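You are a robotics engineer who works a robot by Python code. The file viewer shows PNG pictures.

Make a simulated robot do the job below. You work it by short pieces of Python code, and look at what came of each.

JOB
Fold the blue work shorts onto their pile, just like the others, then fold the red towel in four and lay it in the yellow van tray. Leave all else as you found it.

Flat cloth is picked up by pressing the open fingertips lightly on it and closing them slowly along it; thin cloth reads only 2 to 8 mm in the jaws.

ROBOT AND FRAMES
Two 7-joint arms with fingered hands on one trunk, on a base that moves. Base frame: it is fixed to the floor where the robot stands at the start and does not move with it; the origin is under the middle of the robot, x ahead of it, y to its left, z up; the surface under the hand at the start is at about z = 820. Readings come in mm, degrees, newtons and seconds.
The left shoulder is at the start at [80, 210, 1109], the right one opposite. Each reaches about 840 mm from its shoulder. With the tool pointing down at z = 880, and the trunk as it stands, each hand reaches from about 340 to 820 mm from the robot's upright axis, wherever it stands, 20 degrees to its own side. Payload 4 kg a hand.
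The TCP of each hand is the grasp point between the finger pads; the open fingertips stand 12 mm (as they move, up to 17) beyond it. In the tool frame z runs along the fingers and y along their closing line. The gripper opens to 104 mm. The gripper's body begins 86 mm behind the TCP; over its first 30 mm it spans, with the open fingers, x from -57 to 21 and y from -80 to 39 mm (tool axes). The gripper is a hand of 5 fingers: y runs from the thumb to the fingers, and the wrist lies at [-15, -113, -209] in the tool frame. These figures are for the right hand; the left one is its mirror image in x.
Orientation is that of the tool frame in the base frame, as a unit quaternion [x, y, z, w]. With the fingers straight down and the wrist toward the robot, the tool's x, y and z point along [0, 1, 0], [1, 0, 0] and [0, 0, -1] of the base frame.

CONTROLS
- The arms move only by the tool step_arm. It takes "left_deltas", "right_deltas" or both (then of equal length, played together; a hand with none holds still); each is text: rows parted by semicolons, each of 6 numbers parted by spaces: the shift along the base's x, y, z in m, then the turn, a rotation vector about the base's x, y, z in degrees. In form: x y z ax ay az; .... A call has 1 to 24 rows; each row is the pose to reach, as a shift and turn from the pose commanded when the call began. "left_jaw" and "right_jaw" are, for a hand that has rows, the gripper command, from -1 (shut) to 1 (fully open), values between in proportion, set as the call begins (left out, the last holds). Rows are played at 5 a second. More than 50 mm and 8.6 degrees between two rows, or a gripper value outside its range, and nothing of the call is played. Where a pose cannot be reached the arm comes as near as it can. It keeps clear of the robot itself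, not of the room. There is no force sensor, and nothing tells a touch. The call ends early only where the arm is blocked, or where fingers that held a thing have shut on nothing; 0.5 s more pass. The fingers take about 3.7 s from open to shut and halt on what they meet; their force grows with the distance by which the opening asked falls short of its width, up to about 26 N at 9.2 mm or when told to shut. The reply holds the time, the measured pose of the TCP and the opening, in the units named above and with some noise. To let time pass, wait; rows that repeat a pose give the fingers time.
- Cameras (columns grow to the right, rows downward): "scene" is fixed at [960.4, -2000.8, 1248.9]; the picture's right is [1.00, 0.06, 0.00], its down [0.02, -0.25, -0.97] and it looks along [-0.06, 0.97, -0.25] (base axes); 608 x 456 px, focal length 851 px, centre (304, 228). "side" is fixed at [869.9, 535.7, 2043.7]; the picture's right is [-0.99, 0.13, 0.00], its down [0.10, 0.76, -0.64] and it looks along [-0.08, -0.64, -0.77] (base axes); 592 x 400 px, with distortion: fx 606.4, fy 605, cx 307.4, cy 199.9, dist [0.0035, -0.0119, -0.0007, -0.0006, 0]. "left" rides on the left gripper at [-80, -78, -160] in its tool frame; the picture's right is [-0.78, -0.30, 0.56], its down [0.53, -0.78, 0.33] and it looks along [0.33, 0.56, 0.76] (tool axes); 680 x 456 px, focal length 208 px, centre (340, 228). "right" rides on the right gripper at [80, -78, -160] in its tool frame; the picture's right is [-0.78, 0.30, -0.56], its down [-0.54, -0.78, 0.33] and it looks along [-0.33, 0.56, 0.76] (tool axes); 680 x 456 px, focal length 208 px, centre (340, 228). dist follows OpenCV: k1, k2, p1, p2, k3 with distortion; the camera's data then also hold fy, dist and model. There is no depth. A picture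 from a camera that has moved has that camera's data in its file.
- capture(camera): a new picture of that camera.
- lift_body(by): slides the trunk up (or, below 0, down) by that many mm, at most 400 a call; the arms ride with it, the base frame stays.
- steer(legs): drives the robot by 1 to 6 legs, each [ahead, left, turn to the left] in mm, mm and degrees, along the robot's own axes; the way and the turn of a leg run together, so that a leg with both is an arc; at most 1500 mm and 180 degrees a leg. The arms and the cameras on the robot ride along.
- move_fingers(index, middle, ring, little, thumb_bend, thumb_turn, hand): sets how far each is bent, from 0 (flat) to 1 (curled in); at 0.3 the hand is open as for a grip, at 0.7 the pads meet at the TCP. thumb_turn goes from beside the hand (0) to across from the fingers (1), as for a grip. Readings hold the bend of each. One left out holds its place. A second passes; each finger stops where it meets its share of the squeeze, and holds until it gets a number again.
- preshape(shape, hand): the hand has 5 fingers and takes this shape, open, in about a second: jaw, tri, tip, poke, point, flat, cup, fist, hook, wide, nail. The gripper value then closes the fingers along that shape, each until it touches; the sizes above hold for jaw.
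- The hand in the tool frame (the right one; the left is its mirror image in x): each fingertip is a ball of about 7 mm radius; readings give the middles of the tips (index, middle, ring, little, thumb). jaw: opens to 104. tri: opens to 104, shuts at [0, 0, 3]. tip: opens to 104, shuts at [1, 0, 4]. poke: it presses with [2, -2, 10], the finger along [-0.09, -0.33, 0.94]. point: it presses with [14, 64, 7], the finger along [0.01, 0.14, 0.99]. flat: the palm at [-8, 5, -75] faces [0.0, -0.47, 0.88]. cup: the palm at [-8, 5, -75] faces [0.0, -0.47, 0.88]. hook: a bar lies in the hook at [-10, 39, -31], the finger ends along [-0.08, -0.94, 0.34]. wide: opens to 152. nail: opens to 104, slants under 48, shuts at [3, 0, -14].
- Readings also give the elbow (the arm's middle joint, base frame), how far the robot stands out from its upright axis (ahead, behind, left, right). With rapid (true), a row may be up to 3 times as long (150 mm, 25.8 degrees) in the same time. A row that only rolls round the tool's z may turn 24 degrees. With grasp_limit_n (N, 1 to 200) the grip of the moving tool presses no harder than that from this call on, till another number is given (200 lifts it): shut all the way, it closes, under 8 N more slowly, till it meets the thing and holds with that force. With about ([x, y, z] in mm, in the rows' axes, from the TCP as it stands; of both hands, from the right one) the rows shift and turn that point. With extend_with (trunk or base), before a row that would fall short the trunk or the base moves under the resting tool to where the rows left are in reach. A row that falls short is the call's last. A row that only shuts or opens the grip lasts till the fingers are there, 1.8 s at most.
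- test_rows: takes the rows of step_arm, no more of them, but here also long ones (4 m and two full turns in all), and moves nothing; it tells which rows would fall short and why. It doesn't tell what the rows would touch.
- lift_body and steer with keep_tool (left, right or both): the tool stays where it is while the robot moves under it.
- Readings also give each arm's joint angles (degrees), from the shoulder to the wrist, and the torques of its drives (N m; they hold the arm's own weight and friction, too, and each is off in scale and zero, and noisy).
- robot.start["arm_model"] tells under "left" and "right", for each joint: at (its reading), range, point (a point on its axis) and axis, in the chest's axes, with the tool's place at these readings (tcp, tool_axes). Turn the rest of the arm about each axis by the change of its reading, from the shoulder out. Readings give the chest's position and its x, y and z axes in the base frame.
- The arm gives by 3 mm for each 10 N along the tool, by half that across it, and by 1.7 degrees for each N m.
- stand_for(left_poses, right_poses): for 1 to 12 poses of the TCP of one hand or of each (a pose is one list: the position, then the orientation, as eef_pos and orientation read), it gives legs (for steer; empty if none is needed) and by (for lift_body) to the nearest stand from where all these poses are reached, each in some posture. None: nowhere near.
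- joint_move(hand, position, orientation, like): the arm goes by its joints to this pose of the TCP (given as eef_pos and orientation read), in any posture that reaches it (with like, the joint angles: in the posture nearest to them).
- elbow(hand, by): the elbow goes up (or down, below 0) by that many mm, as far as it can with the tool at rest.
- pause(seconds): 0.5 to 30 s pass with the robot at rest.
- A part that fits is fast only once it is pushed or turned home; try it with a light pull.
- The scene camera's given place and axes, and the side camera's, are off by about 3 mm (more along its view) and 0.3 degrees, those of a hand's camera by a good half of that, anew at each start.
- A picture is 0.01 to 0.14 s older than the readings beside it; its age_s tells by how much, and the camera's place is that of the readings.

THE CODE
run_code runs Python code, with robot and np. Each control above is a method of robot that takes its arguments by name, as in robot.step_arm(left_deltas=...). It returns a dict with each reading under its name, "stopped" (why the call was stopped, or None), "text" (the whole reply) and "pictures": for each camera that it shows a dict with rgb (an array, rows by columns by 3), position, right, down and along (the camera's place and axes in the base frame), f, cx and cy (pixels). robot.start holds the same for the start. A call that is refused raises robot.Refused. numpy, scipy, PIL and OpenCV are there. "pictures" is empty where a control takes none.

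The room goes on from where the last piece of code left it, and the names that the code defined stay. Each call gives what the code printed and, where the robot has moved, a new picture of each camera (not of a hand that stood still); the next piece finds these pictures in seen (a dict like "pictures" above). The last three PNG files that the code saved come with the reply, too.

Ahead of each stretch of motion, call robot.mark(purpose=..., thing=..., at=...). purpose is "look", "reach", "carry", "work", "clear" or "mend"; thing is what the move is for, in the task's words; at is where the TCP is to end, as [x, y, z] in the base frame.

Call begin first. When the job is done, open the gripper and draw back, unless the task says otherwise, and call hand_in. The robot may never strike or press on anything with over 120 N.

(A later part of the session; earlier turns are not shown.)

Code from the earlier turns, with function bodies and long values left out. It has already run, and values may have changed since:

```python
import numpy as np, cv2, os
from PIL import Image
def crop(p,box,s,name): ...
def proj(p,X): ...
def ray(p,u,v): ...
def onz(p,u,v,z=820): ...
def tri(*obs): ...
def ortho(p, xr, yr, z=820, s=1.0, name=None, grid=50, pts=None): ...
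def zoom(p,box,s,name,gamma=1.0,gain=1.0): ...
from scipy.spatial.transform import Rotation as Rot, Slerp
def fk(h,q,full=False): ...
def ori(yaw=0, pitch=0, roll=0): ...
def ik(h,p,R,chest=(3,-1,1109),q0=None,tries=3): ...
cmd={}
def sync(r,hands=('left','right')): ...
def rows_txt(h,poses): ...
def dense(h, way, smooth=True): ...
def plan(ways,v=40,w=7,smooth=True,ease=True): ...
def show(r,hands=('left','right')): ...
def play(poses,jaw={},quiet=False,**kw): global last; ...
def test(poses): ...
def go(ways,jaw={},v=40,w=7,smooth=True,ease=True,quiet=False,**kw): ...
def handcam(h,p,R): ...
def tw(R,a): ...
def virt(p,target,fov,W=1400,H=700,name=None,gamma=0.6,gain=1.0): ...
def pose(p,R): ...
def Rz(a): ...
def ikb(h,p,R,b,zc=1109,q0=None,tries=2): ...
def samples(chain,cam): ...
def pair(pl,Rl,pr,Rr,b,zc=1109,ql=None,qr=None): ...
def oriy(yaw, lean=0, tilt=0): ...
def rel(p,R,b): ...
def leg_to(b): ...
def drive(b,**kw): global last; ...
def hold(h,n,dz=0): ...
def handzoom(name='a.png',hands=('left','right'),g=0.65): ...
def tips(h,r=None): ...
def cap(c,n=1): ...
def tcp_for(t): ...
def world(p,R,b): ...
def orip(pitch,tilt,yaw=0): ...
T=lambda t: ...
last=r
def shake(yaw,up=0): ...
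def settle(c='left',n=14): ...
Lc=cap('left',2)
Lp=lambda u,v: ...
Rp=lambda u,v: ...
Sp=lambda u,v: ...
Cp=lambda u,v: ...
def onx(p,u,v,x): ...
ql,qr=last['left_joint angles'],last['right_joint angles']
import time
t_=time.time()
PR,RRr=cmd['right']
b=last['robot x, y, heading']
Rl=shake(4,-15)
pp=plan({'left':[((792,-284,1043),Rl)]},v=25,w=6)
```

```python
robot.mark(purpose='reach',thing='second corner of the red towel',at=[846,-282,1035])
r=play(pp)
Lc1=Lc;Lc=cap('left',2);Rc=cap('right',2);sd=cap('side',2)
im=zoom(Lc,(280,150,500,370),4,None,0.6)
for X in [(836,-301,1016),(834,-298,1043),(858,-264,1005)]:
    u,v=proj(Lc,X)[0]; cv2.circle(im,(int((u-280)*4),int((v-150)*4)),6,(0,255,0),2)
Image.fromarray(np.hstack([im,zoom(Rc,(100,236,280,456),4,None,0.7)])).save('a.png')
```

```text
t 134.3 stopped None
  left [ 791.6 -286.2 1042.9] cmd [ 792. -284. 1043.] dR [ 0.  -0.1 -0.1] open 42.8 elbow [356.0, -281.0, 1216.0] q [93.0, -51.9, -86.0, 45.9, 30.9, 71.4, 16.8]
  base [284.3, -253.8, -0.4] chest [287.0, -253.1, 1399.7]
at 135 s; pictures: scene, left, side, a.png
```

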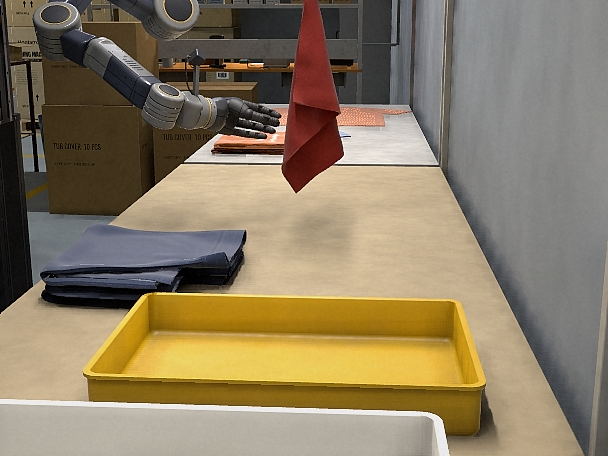

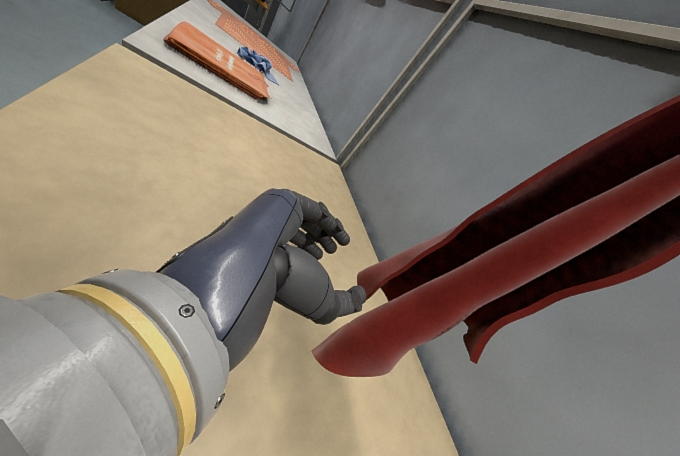

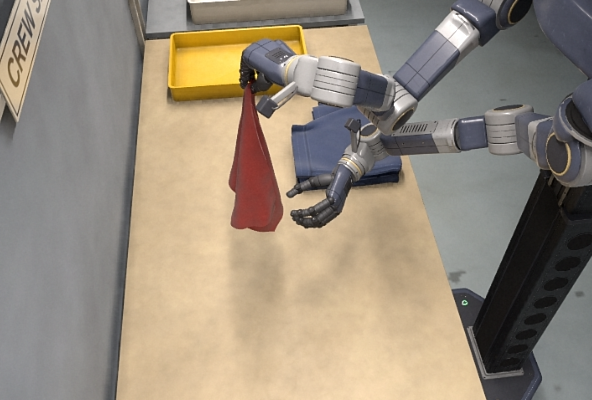

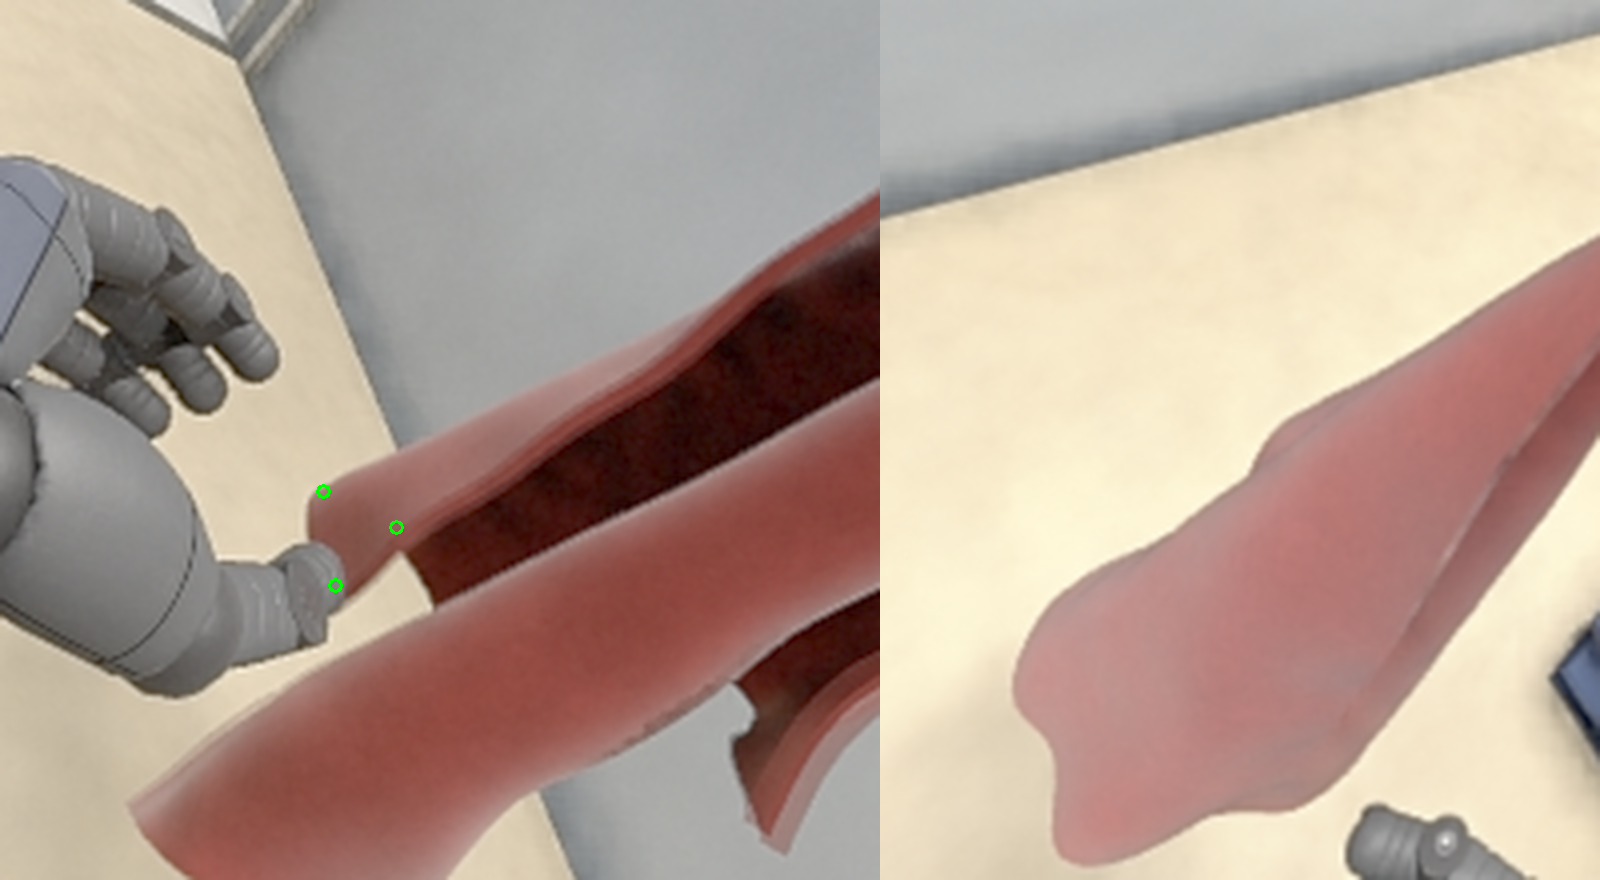

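```python
pp=plan({'left':[((830,-287,1036),Rl),((846,-284,1034),Rl)]},v=12); t=test(pp)
if 'every row is in reach' in t['text']:
    r=play(pp); print(tips('left').round())
    Lc=cap('left',2);Rc=cap('right',2);sd=cap('side',2)
    Image.fromarray(np.hstack([zoom(Lc,(280,150,500,370),4,None,0.6),zoom(Rc,(100,236,280,456),4,None,0.7)])).save('a.png')
```

```text
left hand would fall short: row 5, 6 (row 5: joint 1 at its end (1 is at the shoulder); short by 3.0 mm and 0.0 degrees; another posture of the arm reaches the last pose; with extend_with the robot looks for a place from which the rows are in reach)
left fingertips at the last pose, as now bent (base frame): [[850.0, -257.0, 1039.0], [845.0, -256.0, 1022.0], [837.0, -257.0, 1008.0], [821.0, -256.0, 995.0], [851.0, -313.0, 1033.0]]
at 135 s; pictures: scene, side
```

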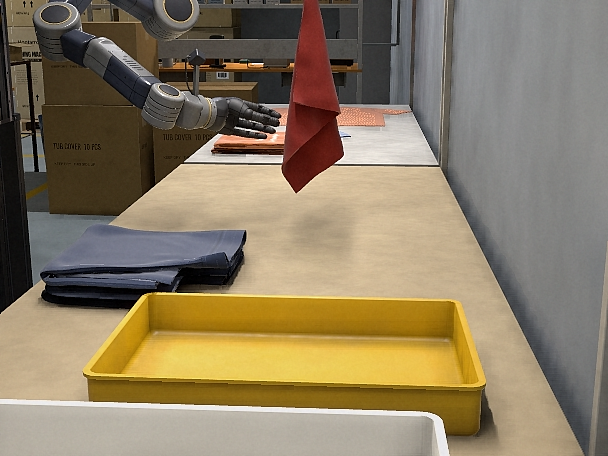

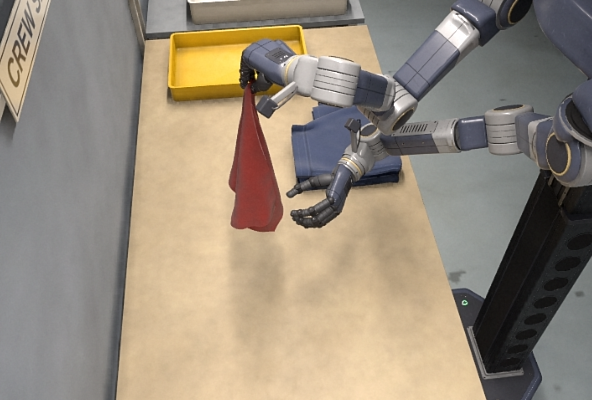

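```python
for yaw,up in((0,-18),(-3,-18),(0,-24),(-6,-20)):
    R2=shake(yaw,up)
    pp=plan({'left':[((829,-287,1036),shake((yaw+4)/2,(up-15)/2)),((845,-284,1035),R2)]},v=12); t=test(pp)
    if 'every row is in reach' in t['text']: break
else: raise SystemExit
r=play(pp); print(tips('left').round())
Lc=cap('left',2);Rc=cap('right',2);sd=cap('side',2)
Image.fromarray(np.hstack([zoom(Lc,(280,150,500,370),4,None,0.6),zoom(Rc,(100,236,280,456),4,None,0.7)])).save('a.png')
```

```text
every row is in reach
left fingertips at the last pose, as now bent (base frame): [[851.0, -257.0, 1039.0], [845.0, -256.0, 1023.0], [837.0, -256.0, 1009.0], [820.0, -254.0, 998.0], [848.0, -313.0, 1034.0]]
t 137.3 stopped None
  left [ 845.4 -284.2 1034.4] cmd [ 845. -284. 1035.] dR [ 0.2  0.1 -0. ] open 42.8 elbow [396.0, -281.1, 1219.0] q [102.5, -52.9, -88.1, 41.5, 28.2, 63.9, 13.5]
  base [284.2, -253.8, -0.4] chest [287.2, -253.0, 1399.7]
[[ 851. -258. 1039.]
 [ 845. -256. 1023.]
 [ 837. -256. 1009.]
 [ 821. -253.  998.]
 [ 848. -314. 1033.]]
at 138 s; pictures: scene, left, side, a.png
```

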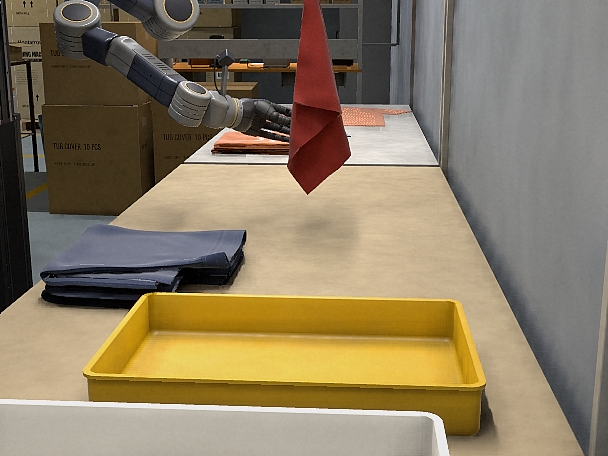

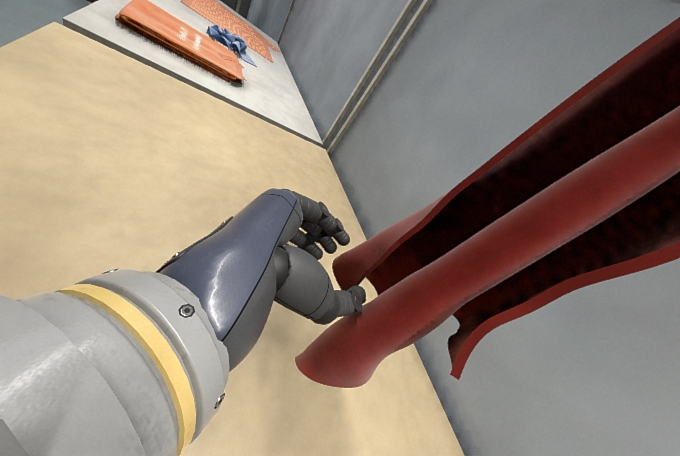

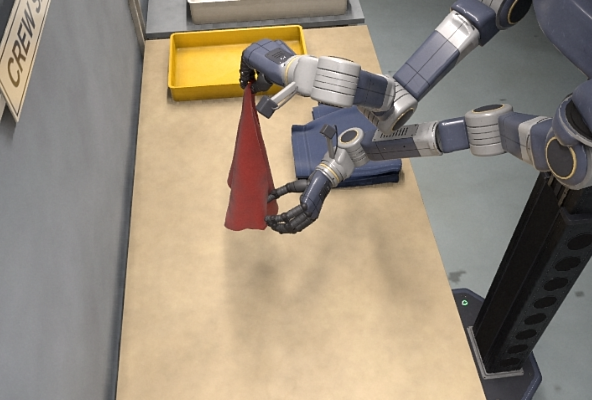

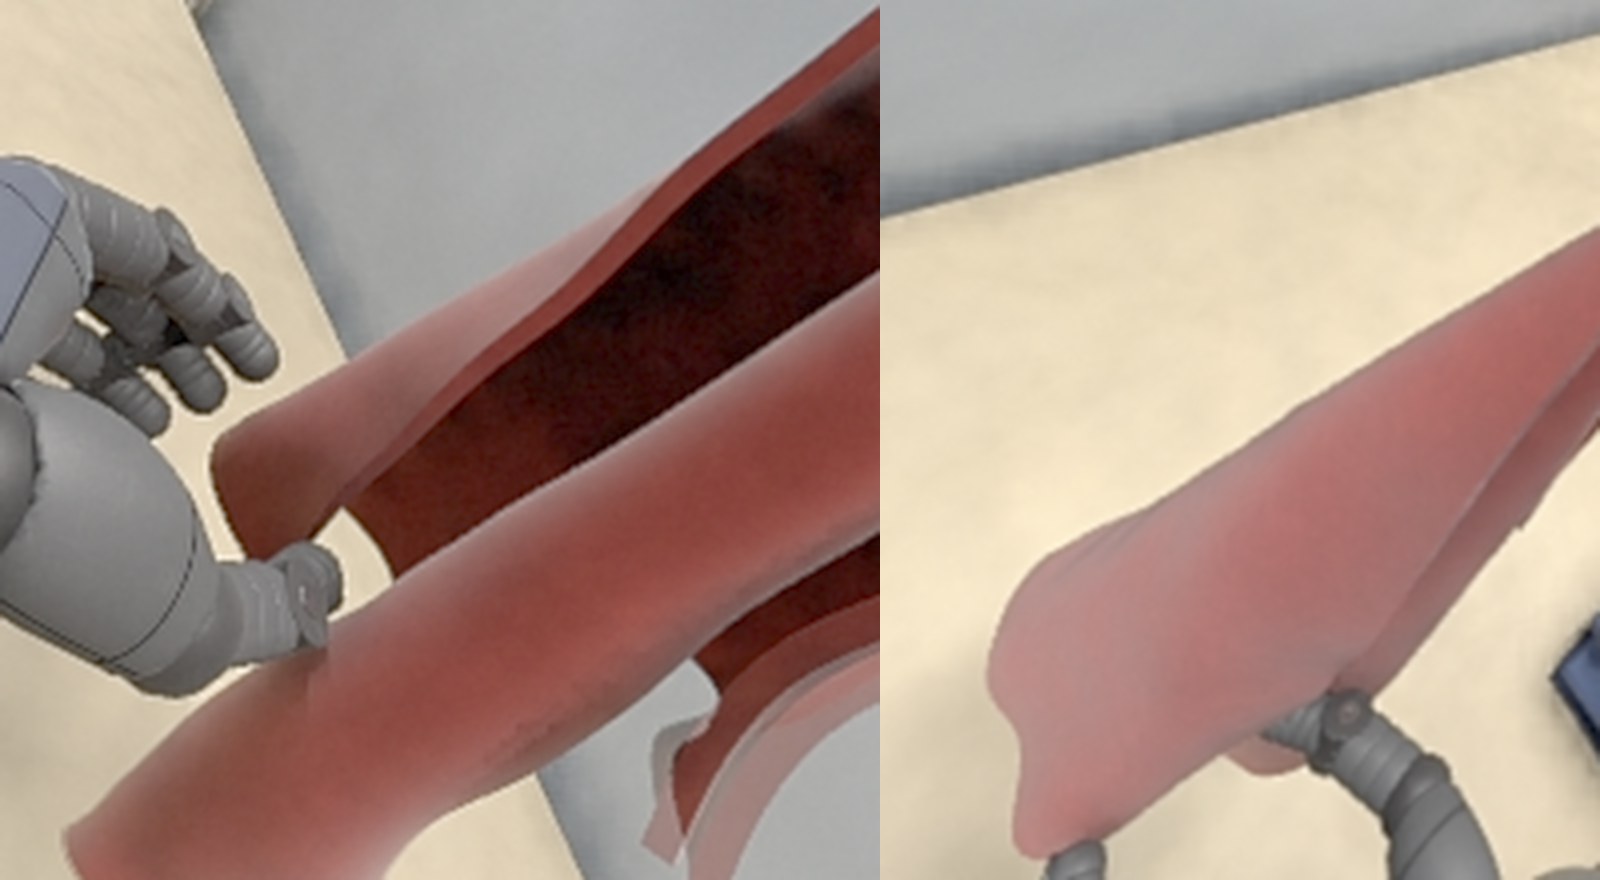

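```python
Lc=cap('left',1);Lc=cap('left',3);Rc=cap('right',3);sd=cap('side',3)
a=zoom(Lc,(300,200,440,340),6,None,0.55);b_=zoom(Rc,(150,346,260,456),7,None,0.8);c=zoom(sd,(235,160,305,240),10,None,0.7)
H=840; pad=lambda i:np.pad(i,((0,H-i.shape[0]),(0,0),(0,0)))
Image.fromarray(np.hstack([a,pad(b_)])).save('a.png');Image.fromarray(c).save('b.png')
for t_ in tips('left'): print(t_.round(),((proj(Lc,t_)[0]-[300,200])*6).round(),((proj(Rc,t_)[0]-[150,346])*7+[840,0]).round(),((proj(sd,t_)[0]-[235,160])*10).round())
```

```text
[ 851. -258. 1039.] [259. 247.] [827. 750.] [336. 586.]
[ 845. -256. 1023.] [180. 288.] [800. 820.] [365. 635.]
[ 837. -256. 1009.] [ 96. 330.] [799. 892.] [408. 672.]
[ 821. -253.  998.] [-15. 345.] [ 803. 1019.] [483. 705.]
[ 848. -314. 1033.] [344. 584.] [1182.  461.] [326. 399.]
at 138 s; pictures: a.png, b.png
```

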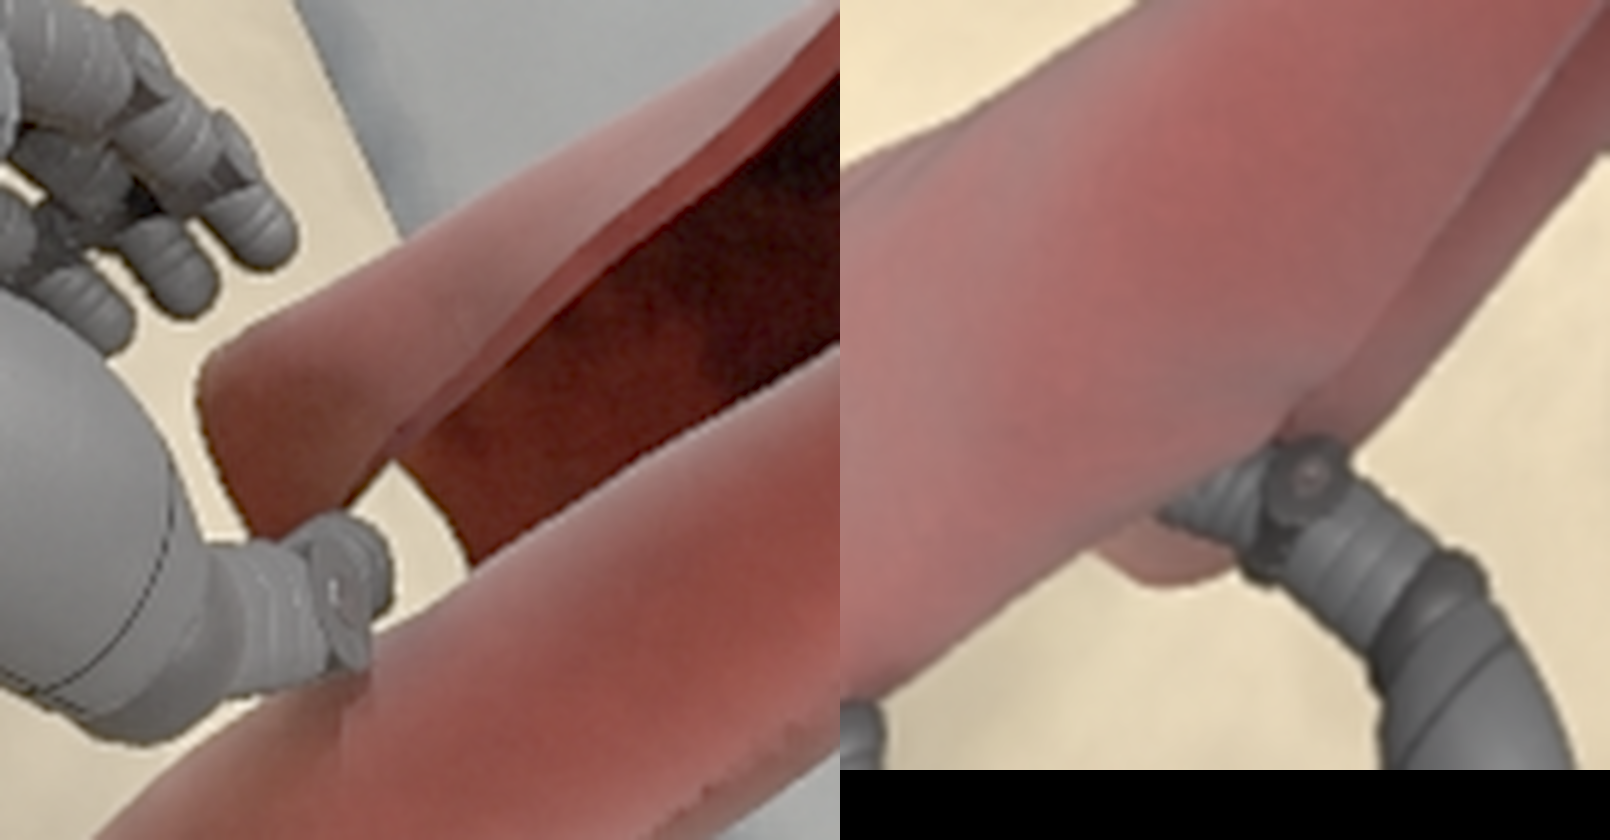

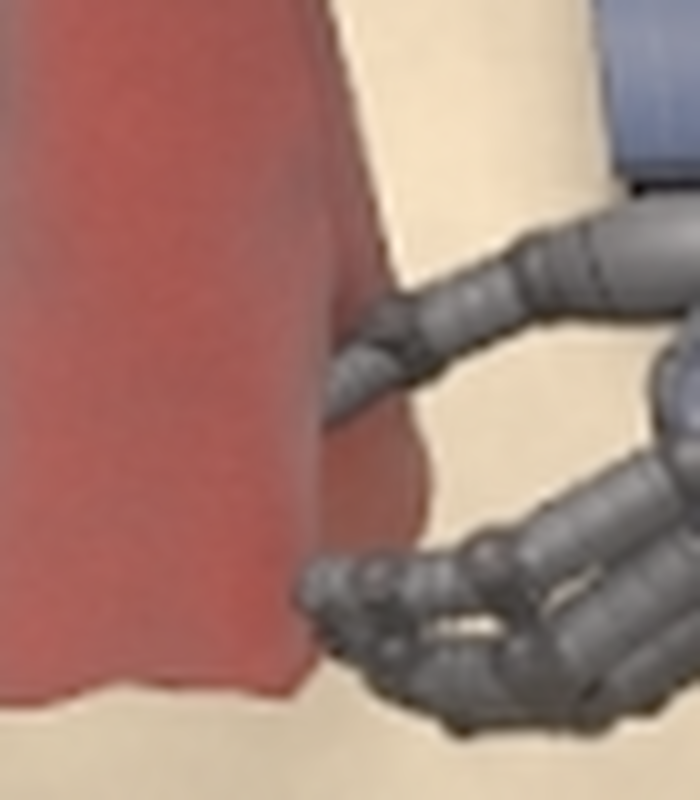

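```python
r=play({'left':hold('left',4)},jaw={'left':-0.5}); print(tips('left').round())
Lc=cap('left',1);Lc=cap('left',1);Rc=cap('right',1);sd=cap('side',1)
a=zoom(Lc,(300,200,440,340),6,None,0.55);b_=zoom(Rc,(150,346,260,456),7,None,0.8);c=zoom(sd,(235,160,305,240),10,None,0.7)
Image.fromarray(np.hstack([a,pad(c)])).save('a.png')
for t_ in tips('left'): print(t_.round(),((proj(Lc,t_)[0]-[300,200])*6).round(),((proj(sd,t_)[0]-[235,160])*10+[840,0]).round())
```

```text
t 139.9 stopped None
  left [ 845.4 -284.2 1034.4] cmd [ 845. -284. 1035.] dR [ 0.2  0.1 -0. ] open 25.9 elbow [396.0, -281.1, 1219.0] q [102.5, -52.9, -88.1, 41.5, 28.2, 63.9, 13.5]
  base [284.2, -253.8, -0.4] chest [287.2, -253.0, 1399.7]
[[ 851. -264. 1039.]
 [ 846. -265. 1023.]
 [ 837. -264. 1010.]
 [ 822. -262.  998.]
 [ 849. -305. 1034.]]
[ 851. -264. 1039.] [273. 278.] [1171.  561.]
[ 846. -265. 1023.] [194. 331.] [1200.  604.]
[ 837. -264. 1010.] [109. 363.] [1245.  641.]
[ 822. -262.  998.] [ -4. 387.] [1317.  674.]
[ 849. -305. 1034.] [326. 525.] [1167.  430.]
at 143 s; pictures: scene, left, side, a.png
```

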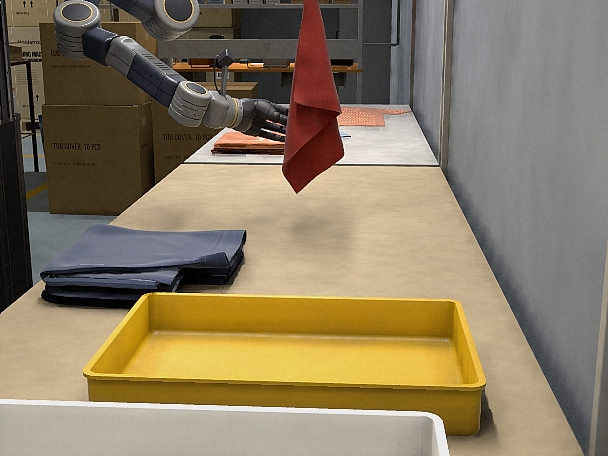

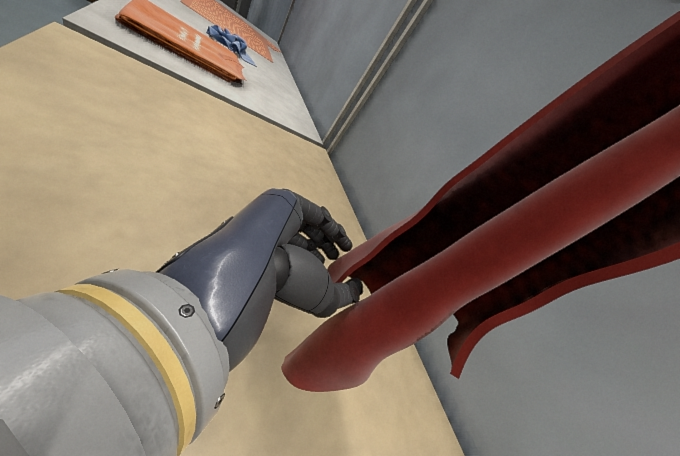

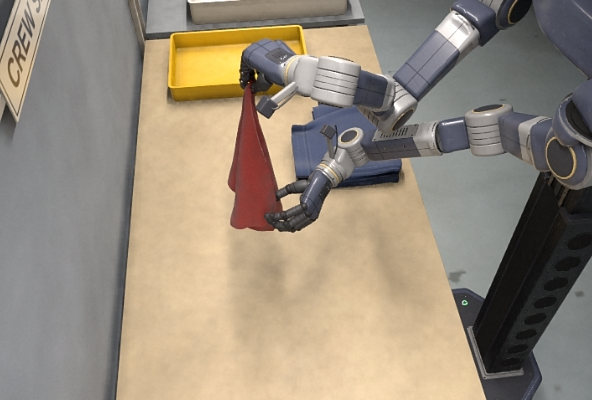

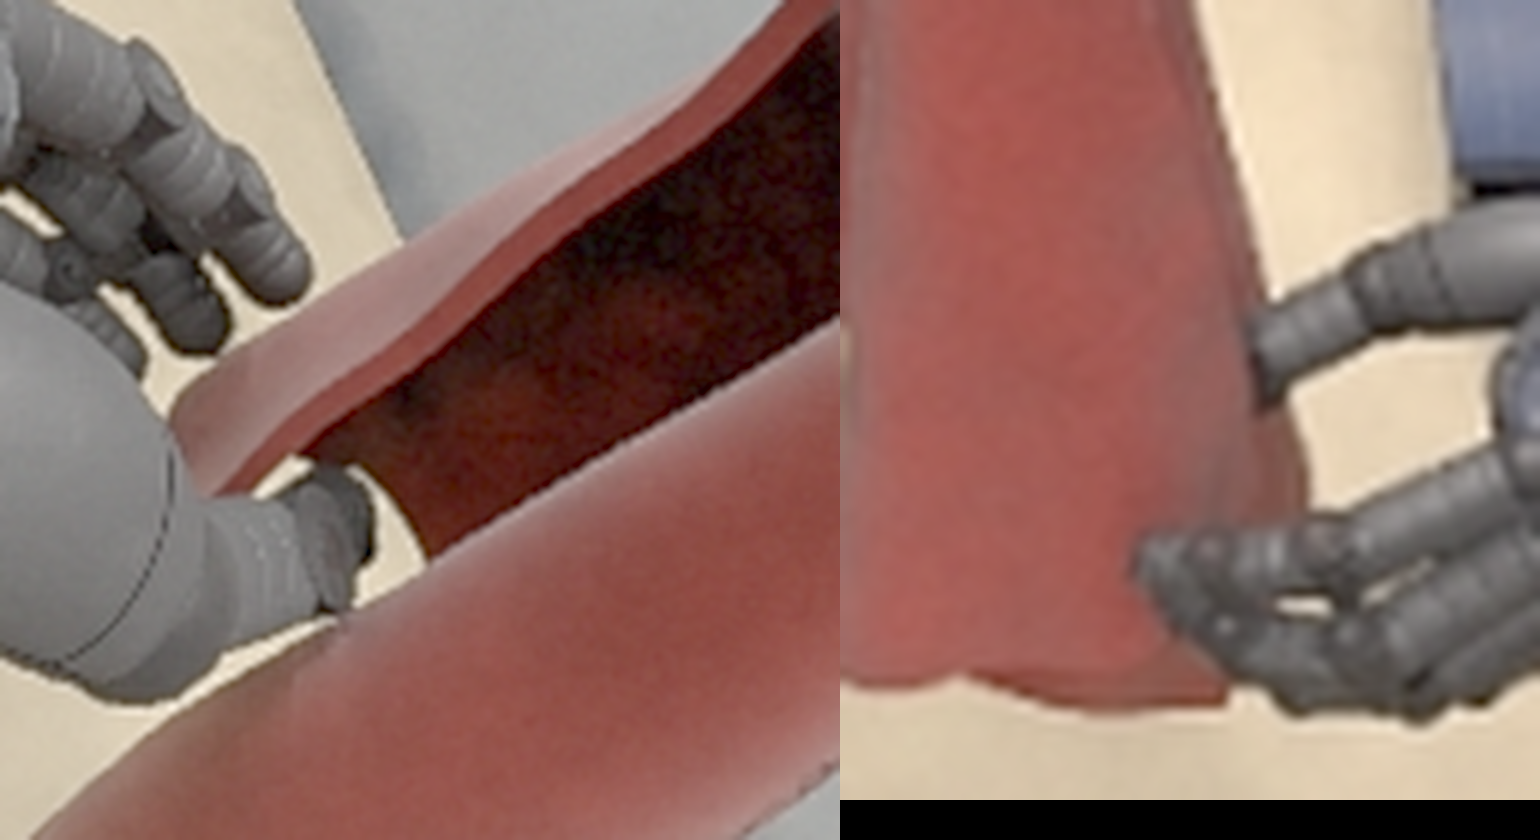

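```python
r=play({'left':hold('left',6)},jaw={'left':-1}); print(r['left_fingertips'])
Lc=cap('left',2);Rc=cap('right',2);sd=cap('side',2)
a=zoom(Lc,(300,200,440,340),6,None,0.55);c=zoom(sd,(235,160,305,240),10,None,0.7)
Image.fromarray(np.hstack([a,pad(c)])).save('a.png')
RLf=orip(15,0);RRf=orip(15,12)
mid=lambda Ra,Rb,t:Slerp([0,1],Rot.from_matrix([Ra,Rb]))(t).as_matrix()
ways={'left':[((838,-185,1080),mid(cmd['left'][1],RLf,0.5)),((830,-103,1170),RLf)],'right':[((848,-375,1275),mid(cmd['right'][1],RRf,0.5)),((830,-397,1170),RRf)]}
pp=plan(ways,v=25,w=6); print([round(np.linalg.norm(a[0]-b[0])) for a,b in zip(pp['left'],pp['right'])]); t=test(pp)
```

```text
t 145.4 stopped None
  left [ 845.4 -284.2 1034.4] cmd [ 845. -284. 1035.] dR [ 0.2  0.1 -0. ] open 0.0 elbow [396.0, -281.1, 1219.0] q [102.5, -52.9, -88.1, 41.5, 28.2, 63.9, 13.5]
  base [284.2, -253.8, -0.4] chest [287.2, -253.0, 1399.7]
[[-7.9, 4.1, 5.0], [11.2, 2.2, 4.0], [26.5, 0.1, 1.1], [41.7, 2.0, -11.5], [-0.3, -9.2, 4.2]]
[303, 299, 294, 290, 286, 282, 279, 276, 273, 272, 270, 269, 269, 270, 272, 276, 282, 290, 294]
left hand would fall short: row 16, 17, 18, 19 (row 16: joint 1, 7 at its end (1 is at the shoulder); short by 11.0 mm and 4.0 degrees; another posture of the arm reaches the last pose; with extend_with the robot looks for a place from which the rows are in reach)
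left fingertips at the last pose, as now bent (base frame): [[835.0, -111.0, 1166.0], [833.0, -92.0, 1166.0], [830.0, -76.0, 1169.0], [829.0, -61.0, 1182.0], [822.0, -103.0, 1164.0]]
right fingertips at the last pose, as now bent (base frame): [[837.0, -390.0, 1168.0], [835.0, -409.0, 1165.0], [831.0, -425.0, 1163.0], [830.0, -443.0, 1173.0], [825.0, -398.0, 1164.0]]
at 145 s; pictures: scene, left, side, a.png
```

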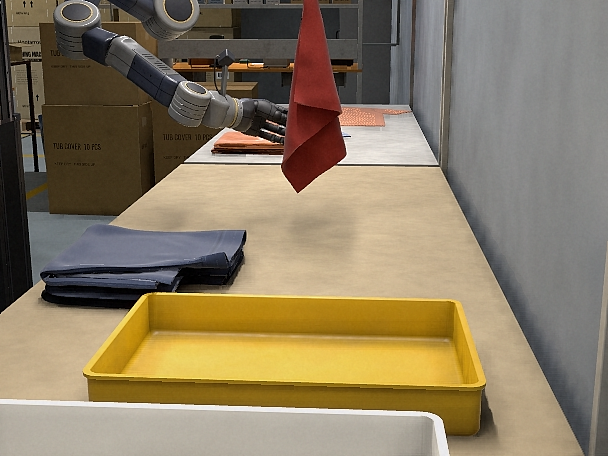

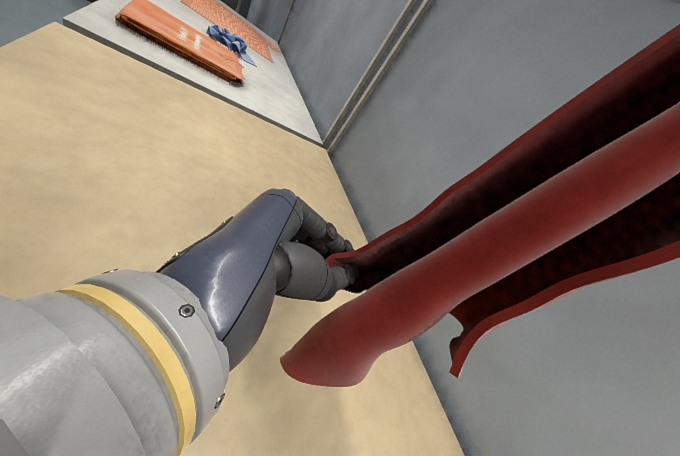

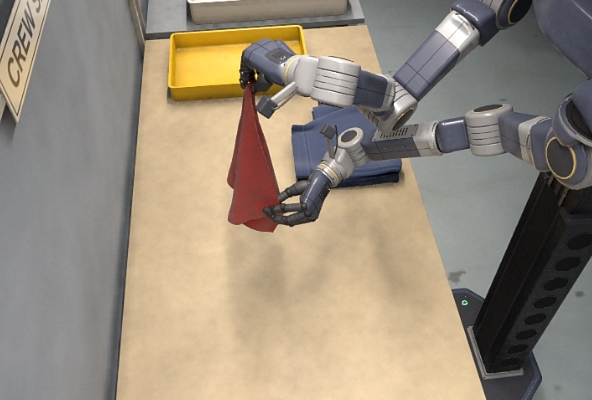

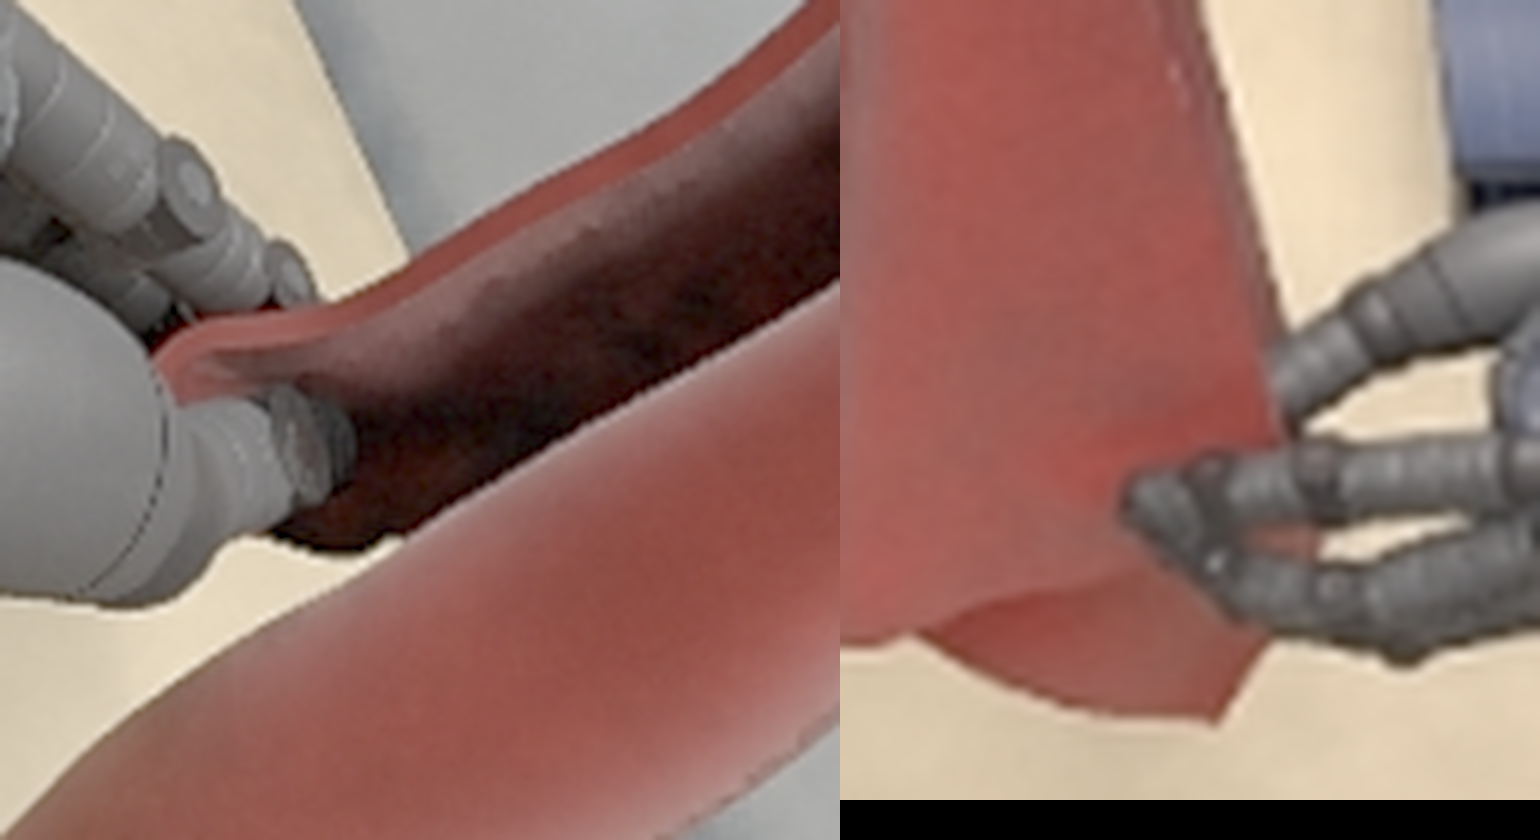

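```python
Ra=shake(-35,-5)
RR1=mid(cmd['right'][1],RRf,0.3);RR2=mid(cmd['right'][1],RRf,0.65)
ways={'left':[((820,-215,1060),Ra),((830,-140,1115),mid(Ra,RLf,0.5)),((830,-103,1170),RLf)],'right':[((852,-352,1305),RR1),((840,-380,1245),RR2),((830,-397,1170),RRf)]}
pp=plan(ways,v=28,w=7); print(len(pp['left']),[round(np.linalg.norm(a[0]-b[0])) for a,b in zip(pp['left'],pp['right'])]); t=test(pp)
```

```text
20 [304, 300, 296, 291, 286, 282, 279, 276, 274, 272, 272, 273, 273, 275, 277, 280, 284, 288, 292, 294]
every row is in reach
left fingertips at the last pose, as now bent (base frame): [[835.0, -111.0, 1166.0], [833.0, -92.0, 1166.0], [830.0, -76.0, 1169.0], [829.0, -61.0, 1182.0], [822.0, -103.0, 1164.0]]
right fingertips at the last pose, as now bent (base frame): [[837.0, -390.0, 1168.0], [835.0, -409.0, 1165.0], [831.0, -425.0, 1163.0], [830.0, -443.0, 1173.0], [825.0, -398.0, 1164.0]]
at 145 s; pictures: scene, side
```

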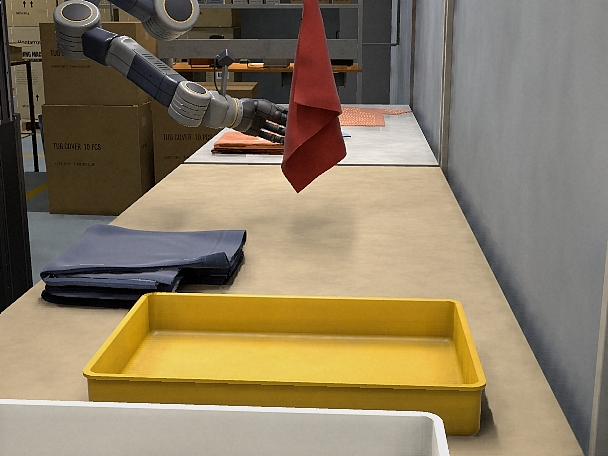

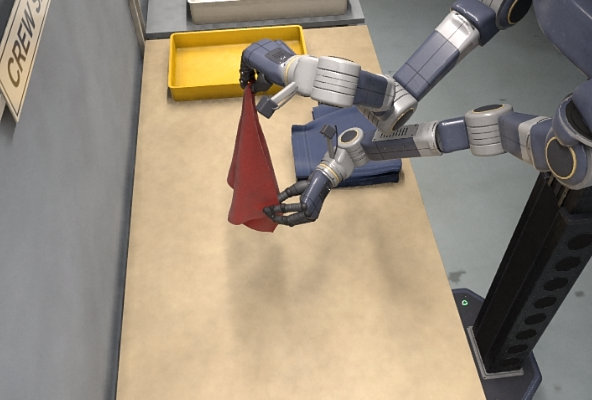

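```python
robot.mark(purpose='work',thing='spread the red towel',at=[830,-397,1170])
r=play(pp)
Lc=settle('scene',8)
Lc=cap('left',1);Rc=cap('right',1);sd=cap('side',1);sc=cap('scene',1)
a=virt(Rc,(830,-250,1060),110,W=900,H=800,gamma=0.7)['rgb'];b_=virt(Lc,(830,-250,1060),110,W=900,H=800,gamma=0.6)['rgb']
Image.fromarray(np.hstack([b_,a])).save('a.png')
```

```text
t 151.3 stopped None
  left [ 830.3 -103.6 1169.1] cmd [ 830. -103. 1170.] dR [ 0.   0.1 -0.1] open 0.0 elbow [508.0, 118.0, 1190.0] q [43.6, 46.9, -70.2, 110.8, 14.0, -80.8, 42.6]
  right [ 830.  -398.6 1169.8] cmd [ 830. -397. 1170.] dR [ 0.   0.1 -0. ] open 0.0 elbow [460.0, -440.0, 1116.0] q [-11.3, 23.3, 11.8, 110.4, 6.8, -81.1, 2.6]
  base [284.2, -253.8, -0.4] chest [287.0, -252.0, 1399.6]
settled after 1 10.0
at 152 s; pictures: scene, right, left, side, a.png
```

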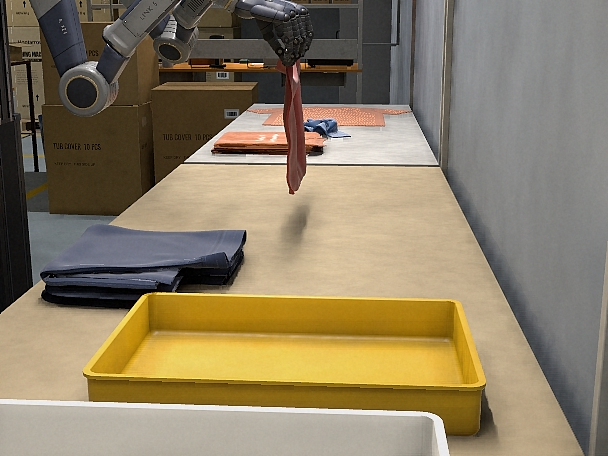

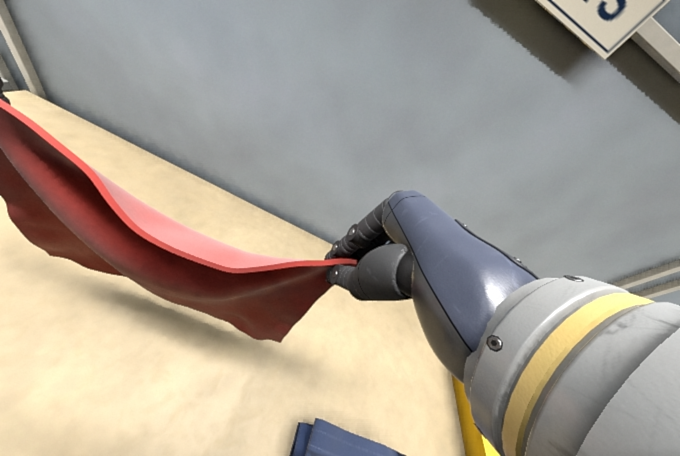

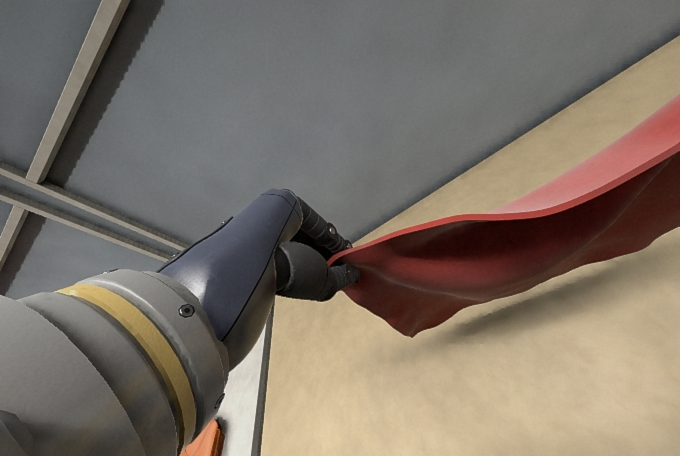

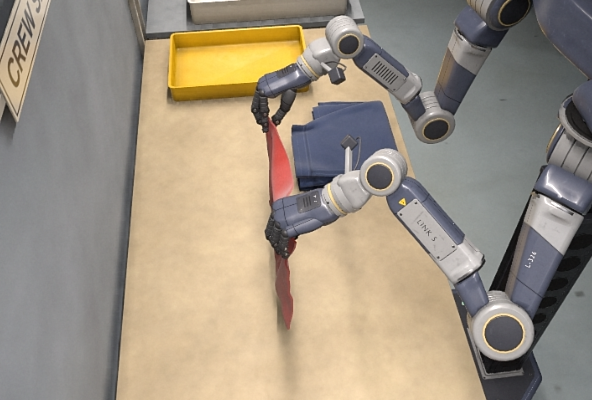

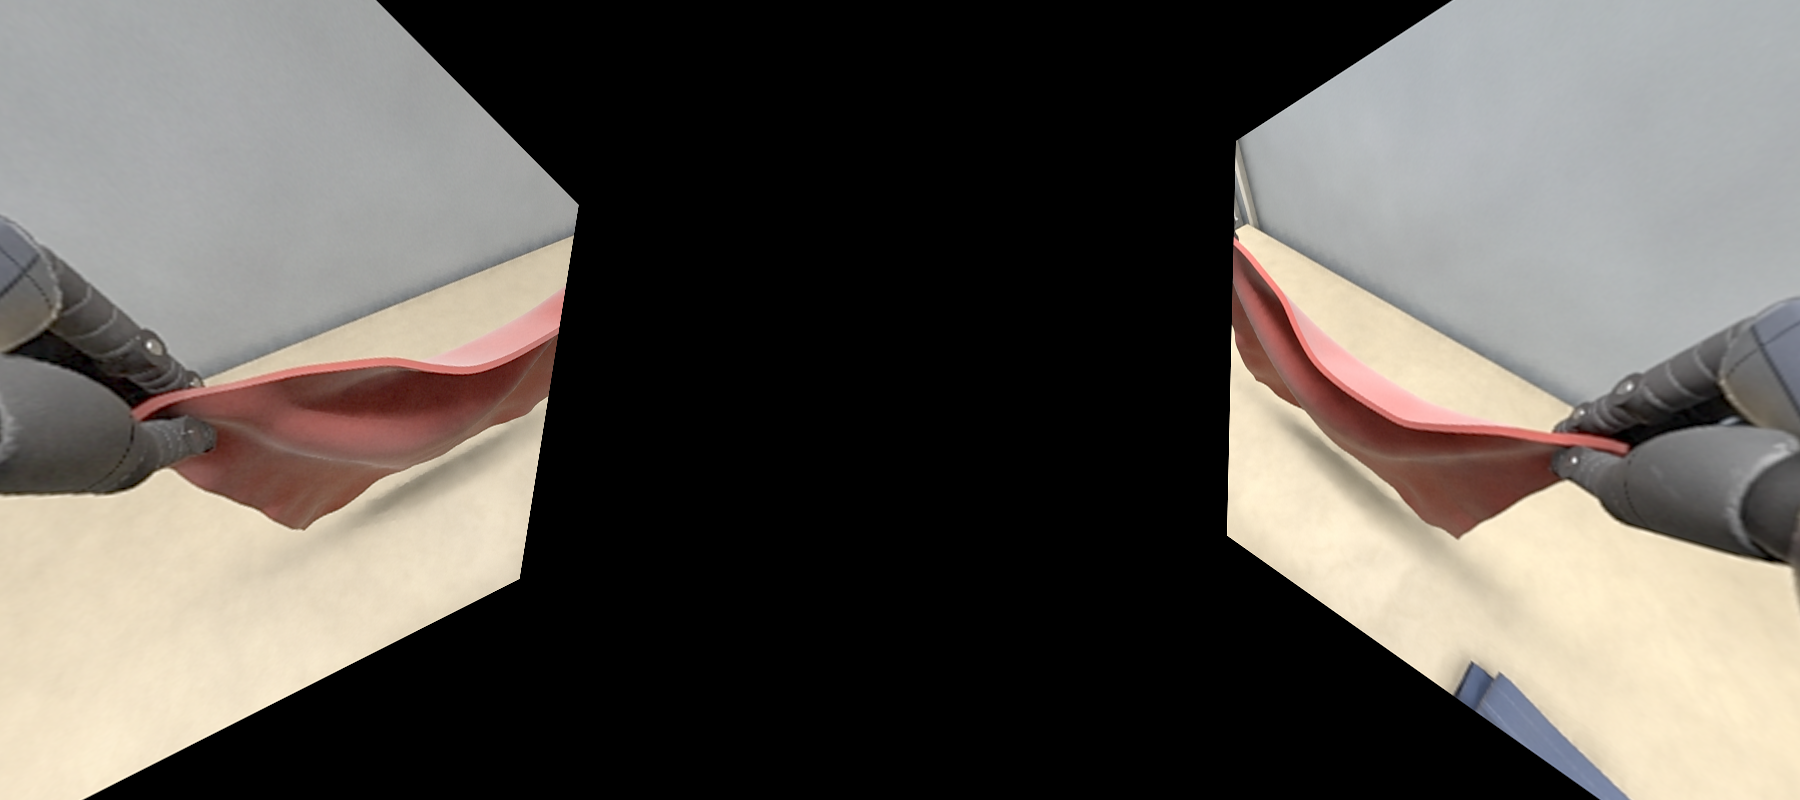

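```python
print('BL',tri((Lc,412,337),(sd,288,329)))
print('BR',tri((Rc,280,342),(sc,291,194)))
a=zoom(Lc,(300,220,400,310),8,None,0.55);b_=zoom(Rc,(290,220,390,310),8,None,0.7)
Image.fromarray(np.hstack([a,b_])).save('a.png')
a=zoom(sd,(245,95,315,340),4,None,0.7);b_=zoom(sc,(260,0,330,245),4,None,0.6)
Image.fromarray(np.hstack([a,b_])).save('b.png')
print(tips('left').round(),tips('right').round())
```

```text
BL (array([833.60116619, -60.38007865, 916.96611568]), [array([-0., -0.]), array([ 0., -0.])])
BR (array([ 834.74088455, -412.94737772,  914.59901902]), [array([ 0. , -0.1]), array([-0.1,  0. ])])
[[ 836. -112. 1165.]
 [ 832.  -92. 1167.]
 [ 831.  -77. 1168.]
 [ 829.  -62. 1181.]
 [ 822. -104. 1162.]] [[ 837. -392. 1167.]
 [ 836. -410. 1164.]
 [ 832. -426. 1163.]
 [ 830. -443. 1172.]
 [ 825. -398. 1164.]]
at 152 s; pictures: a.png, b.png
```

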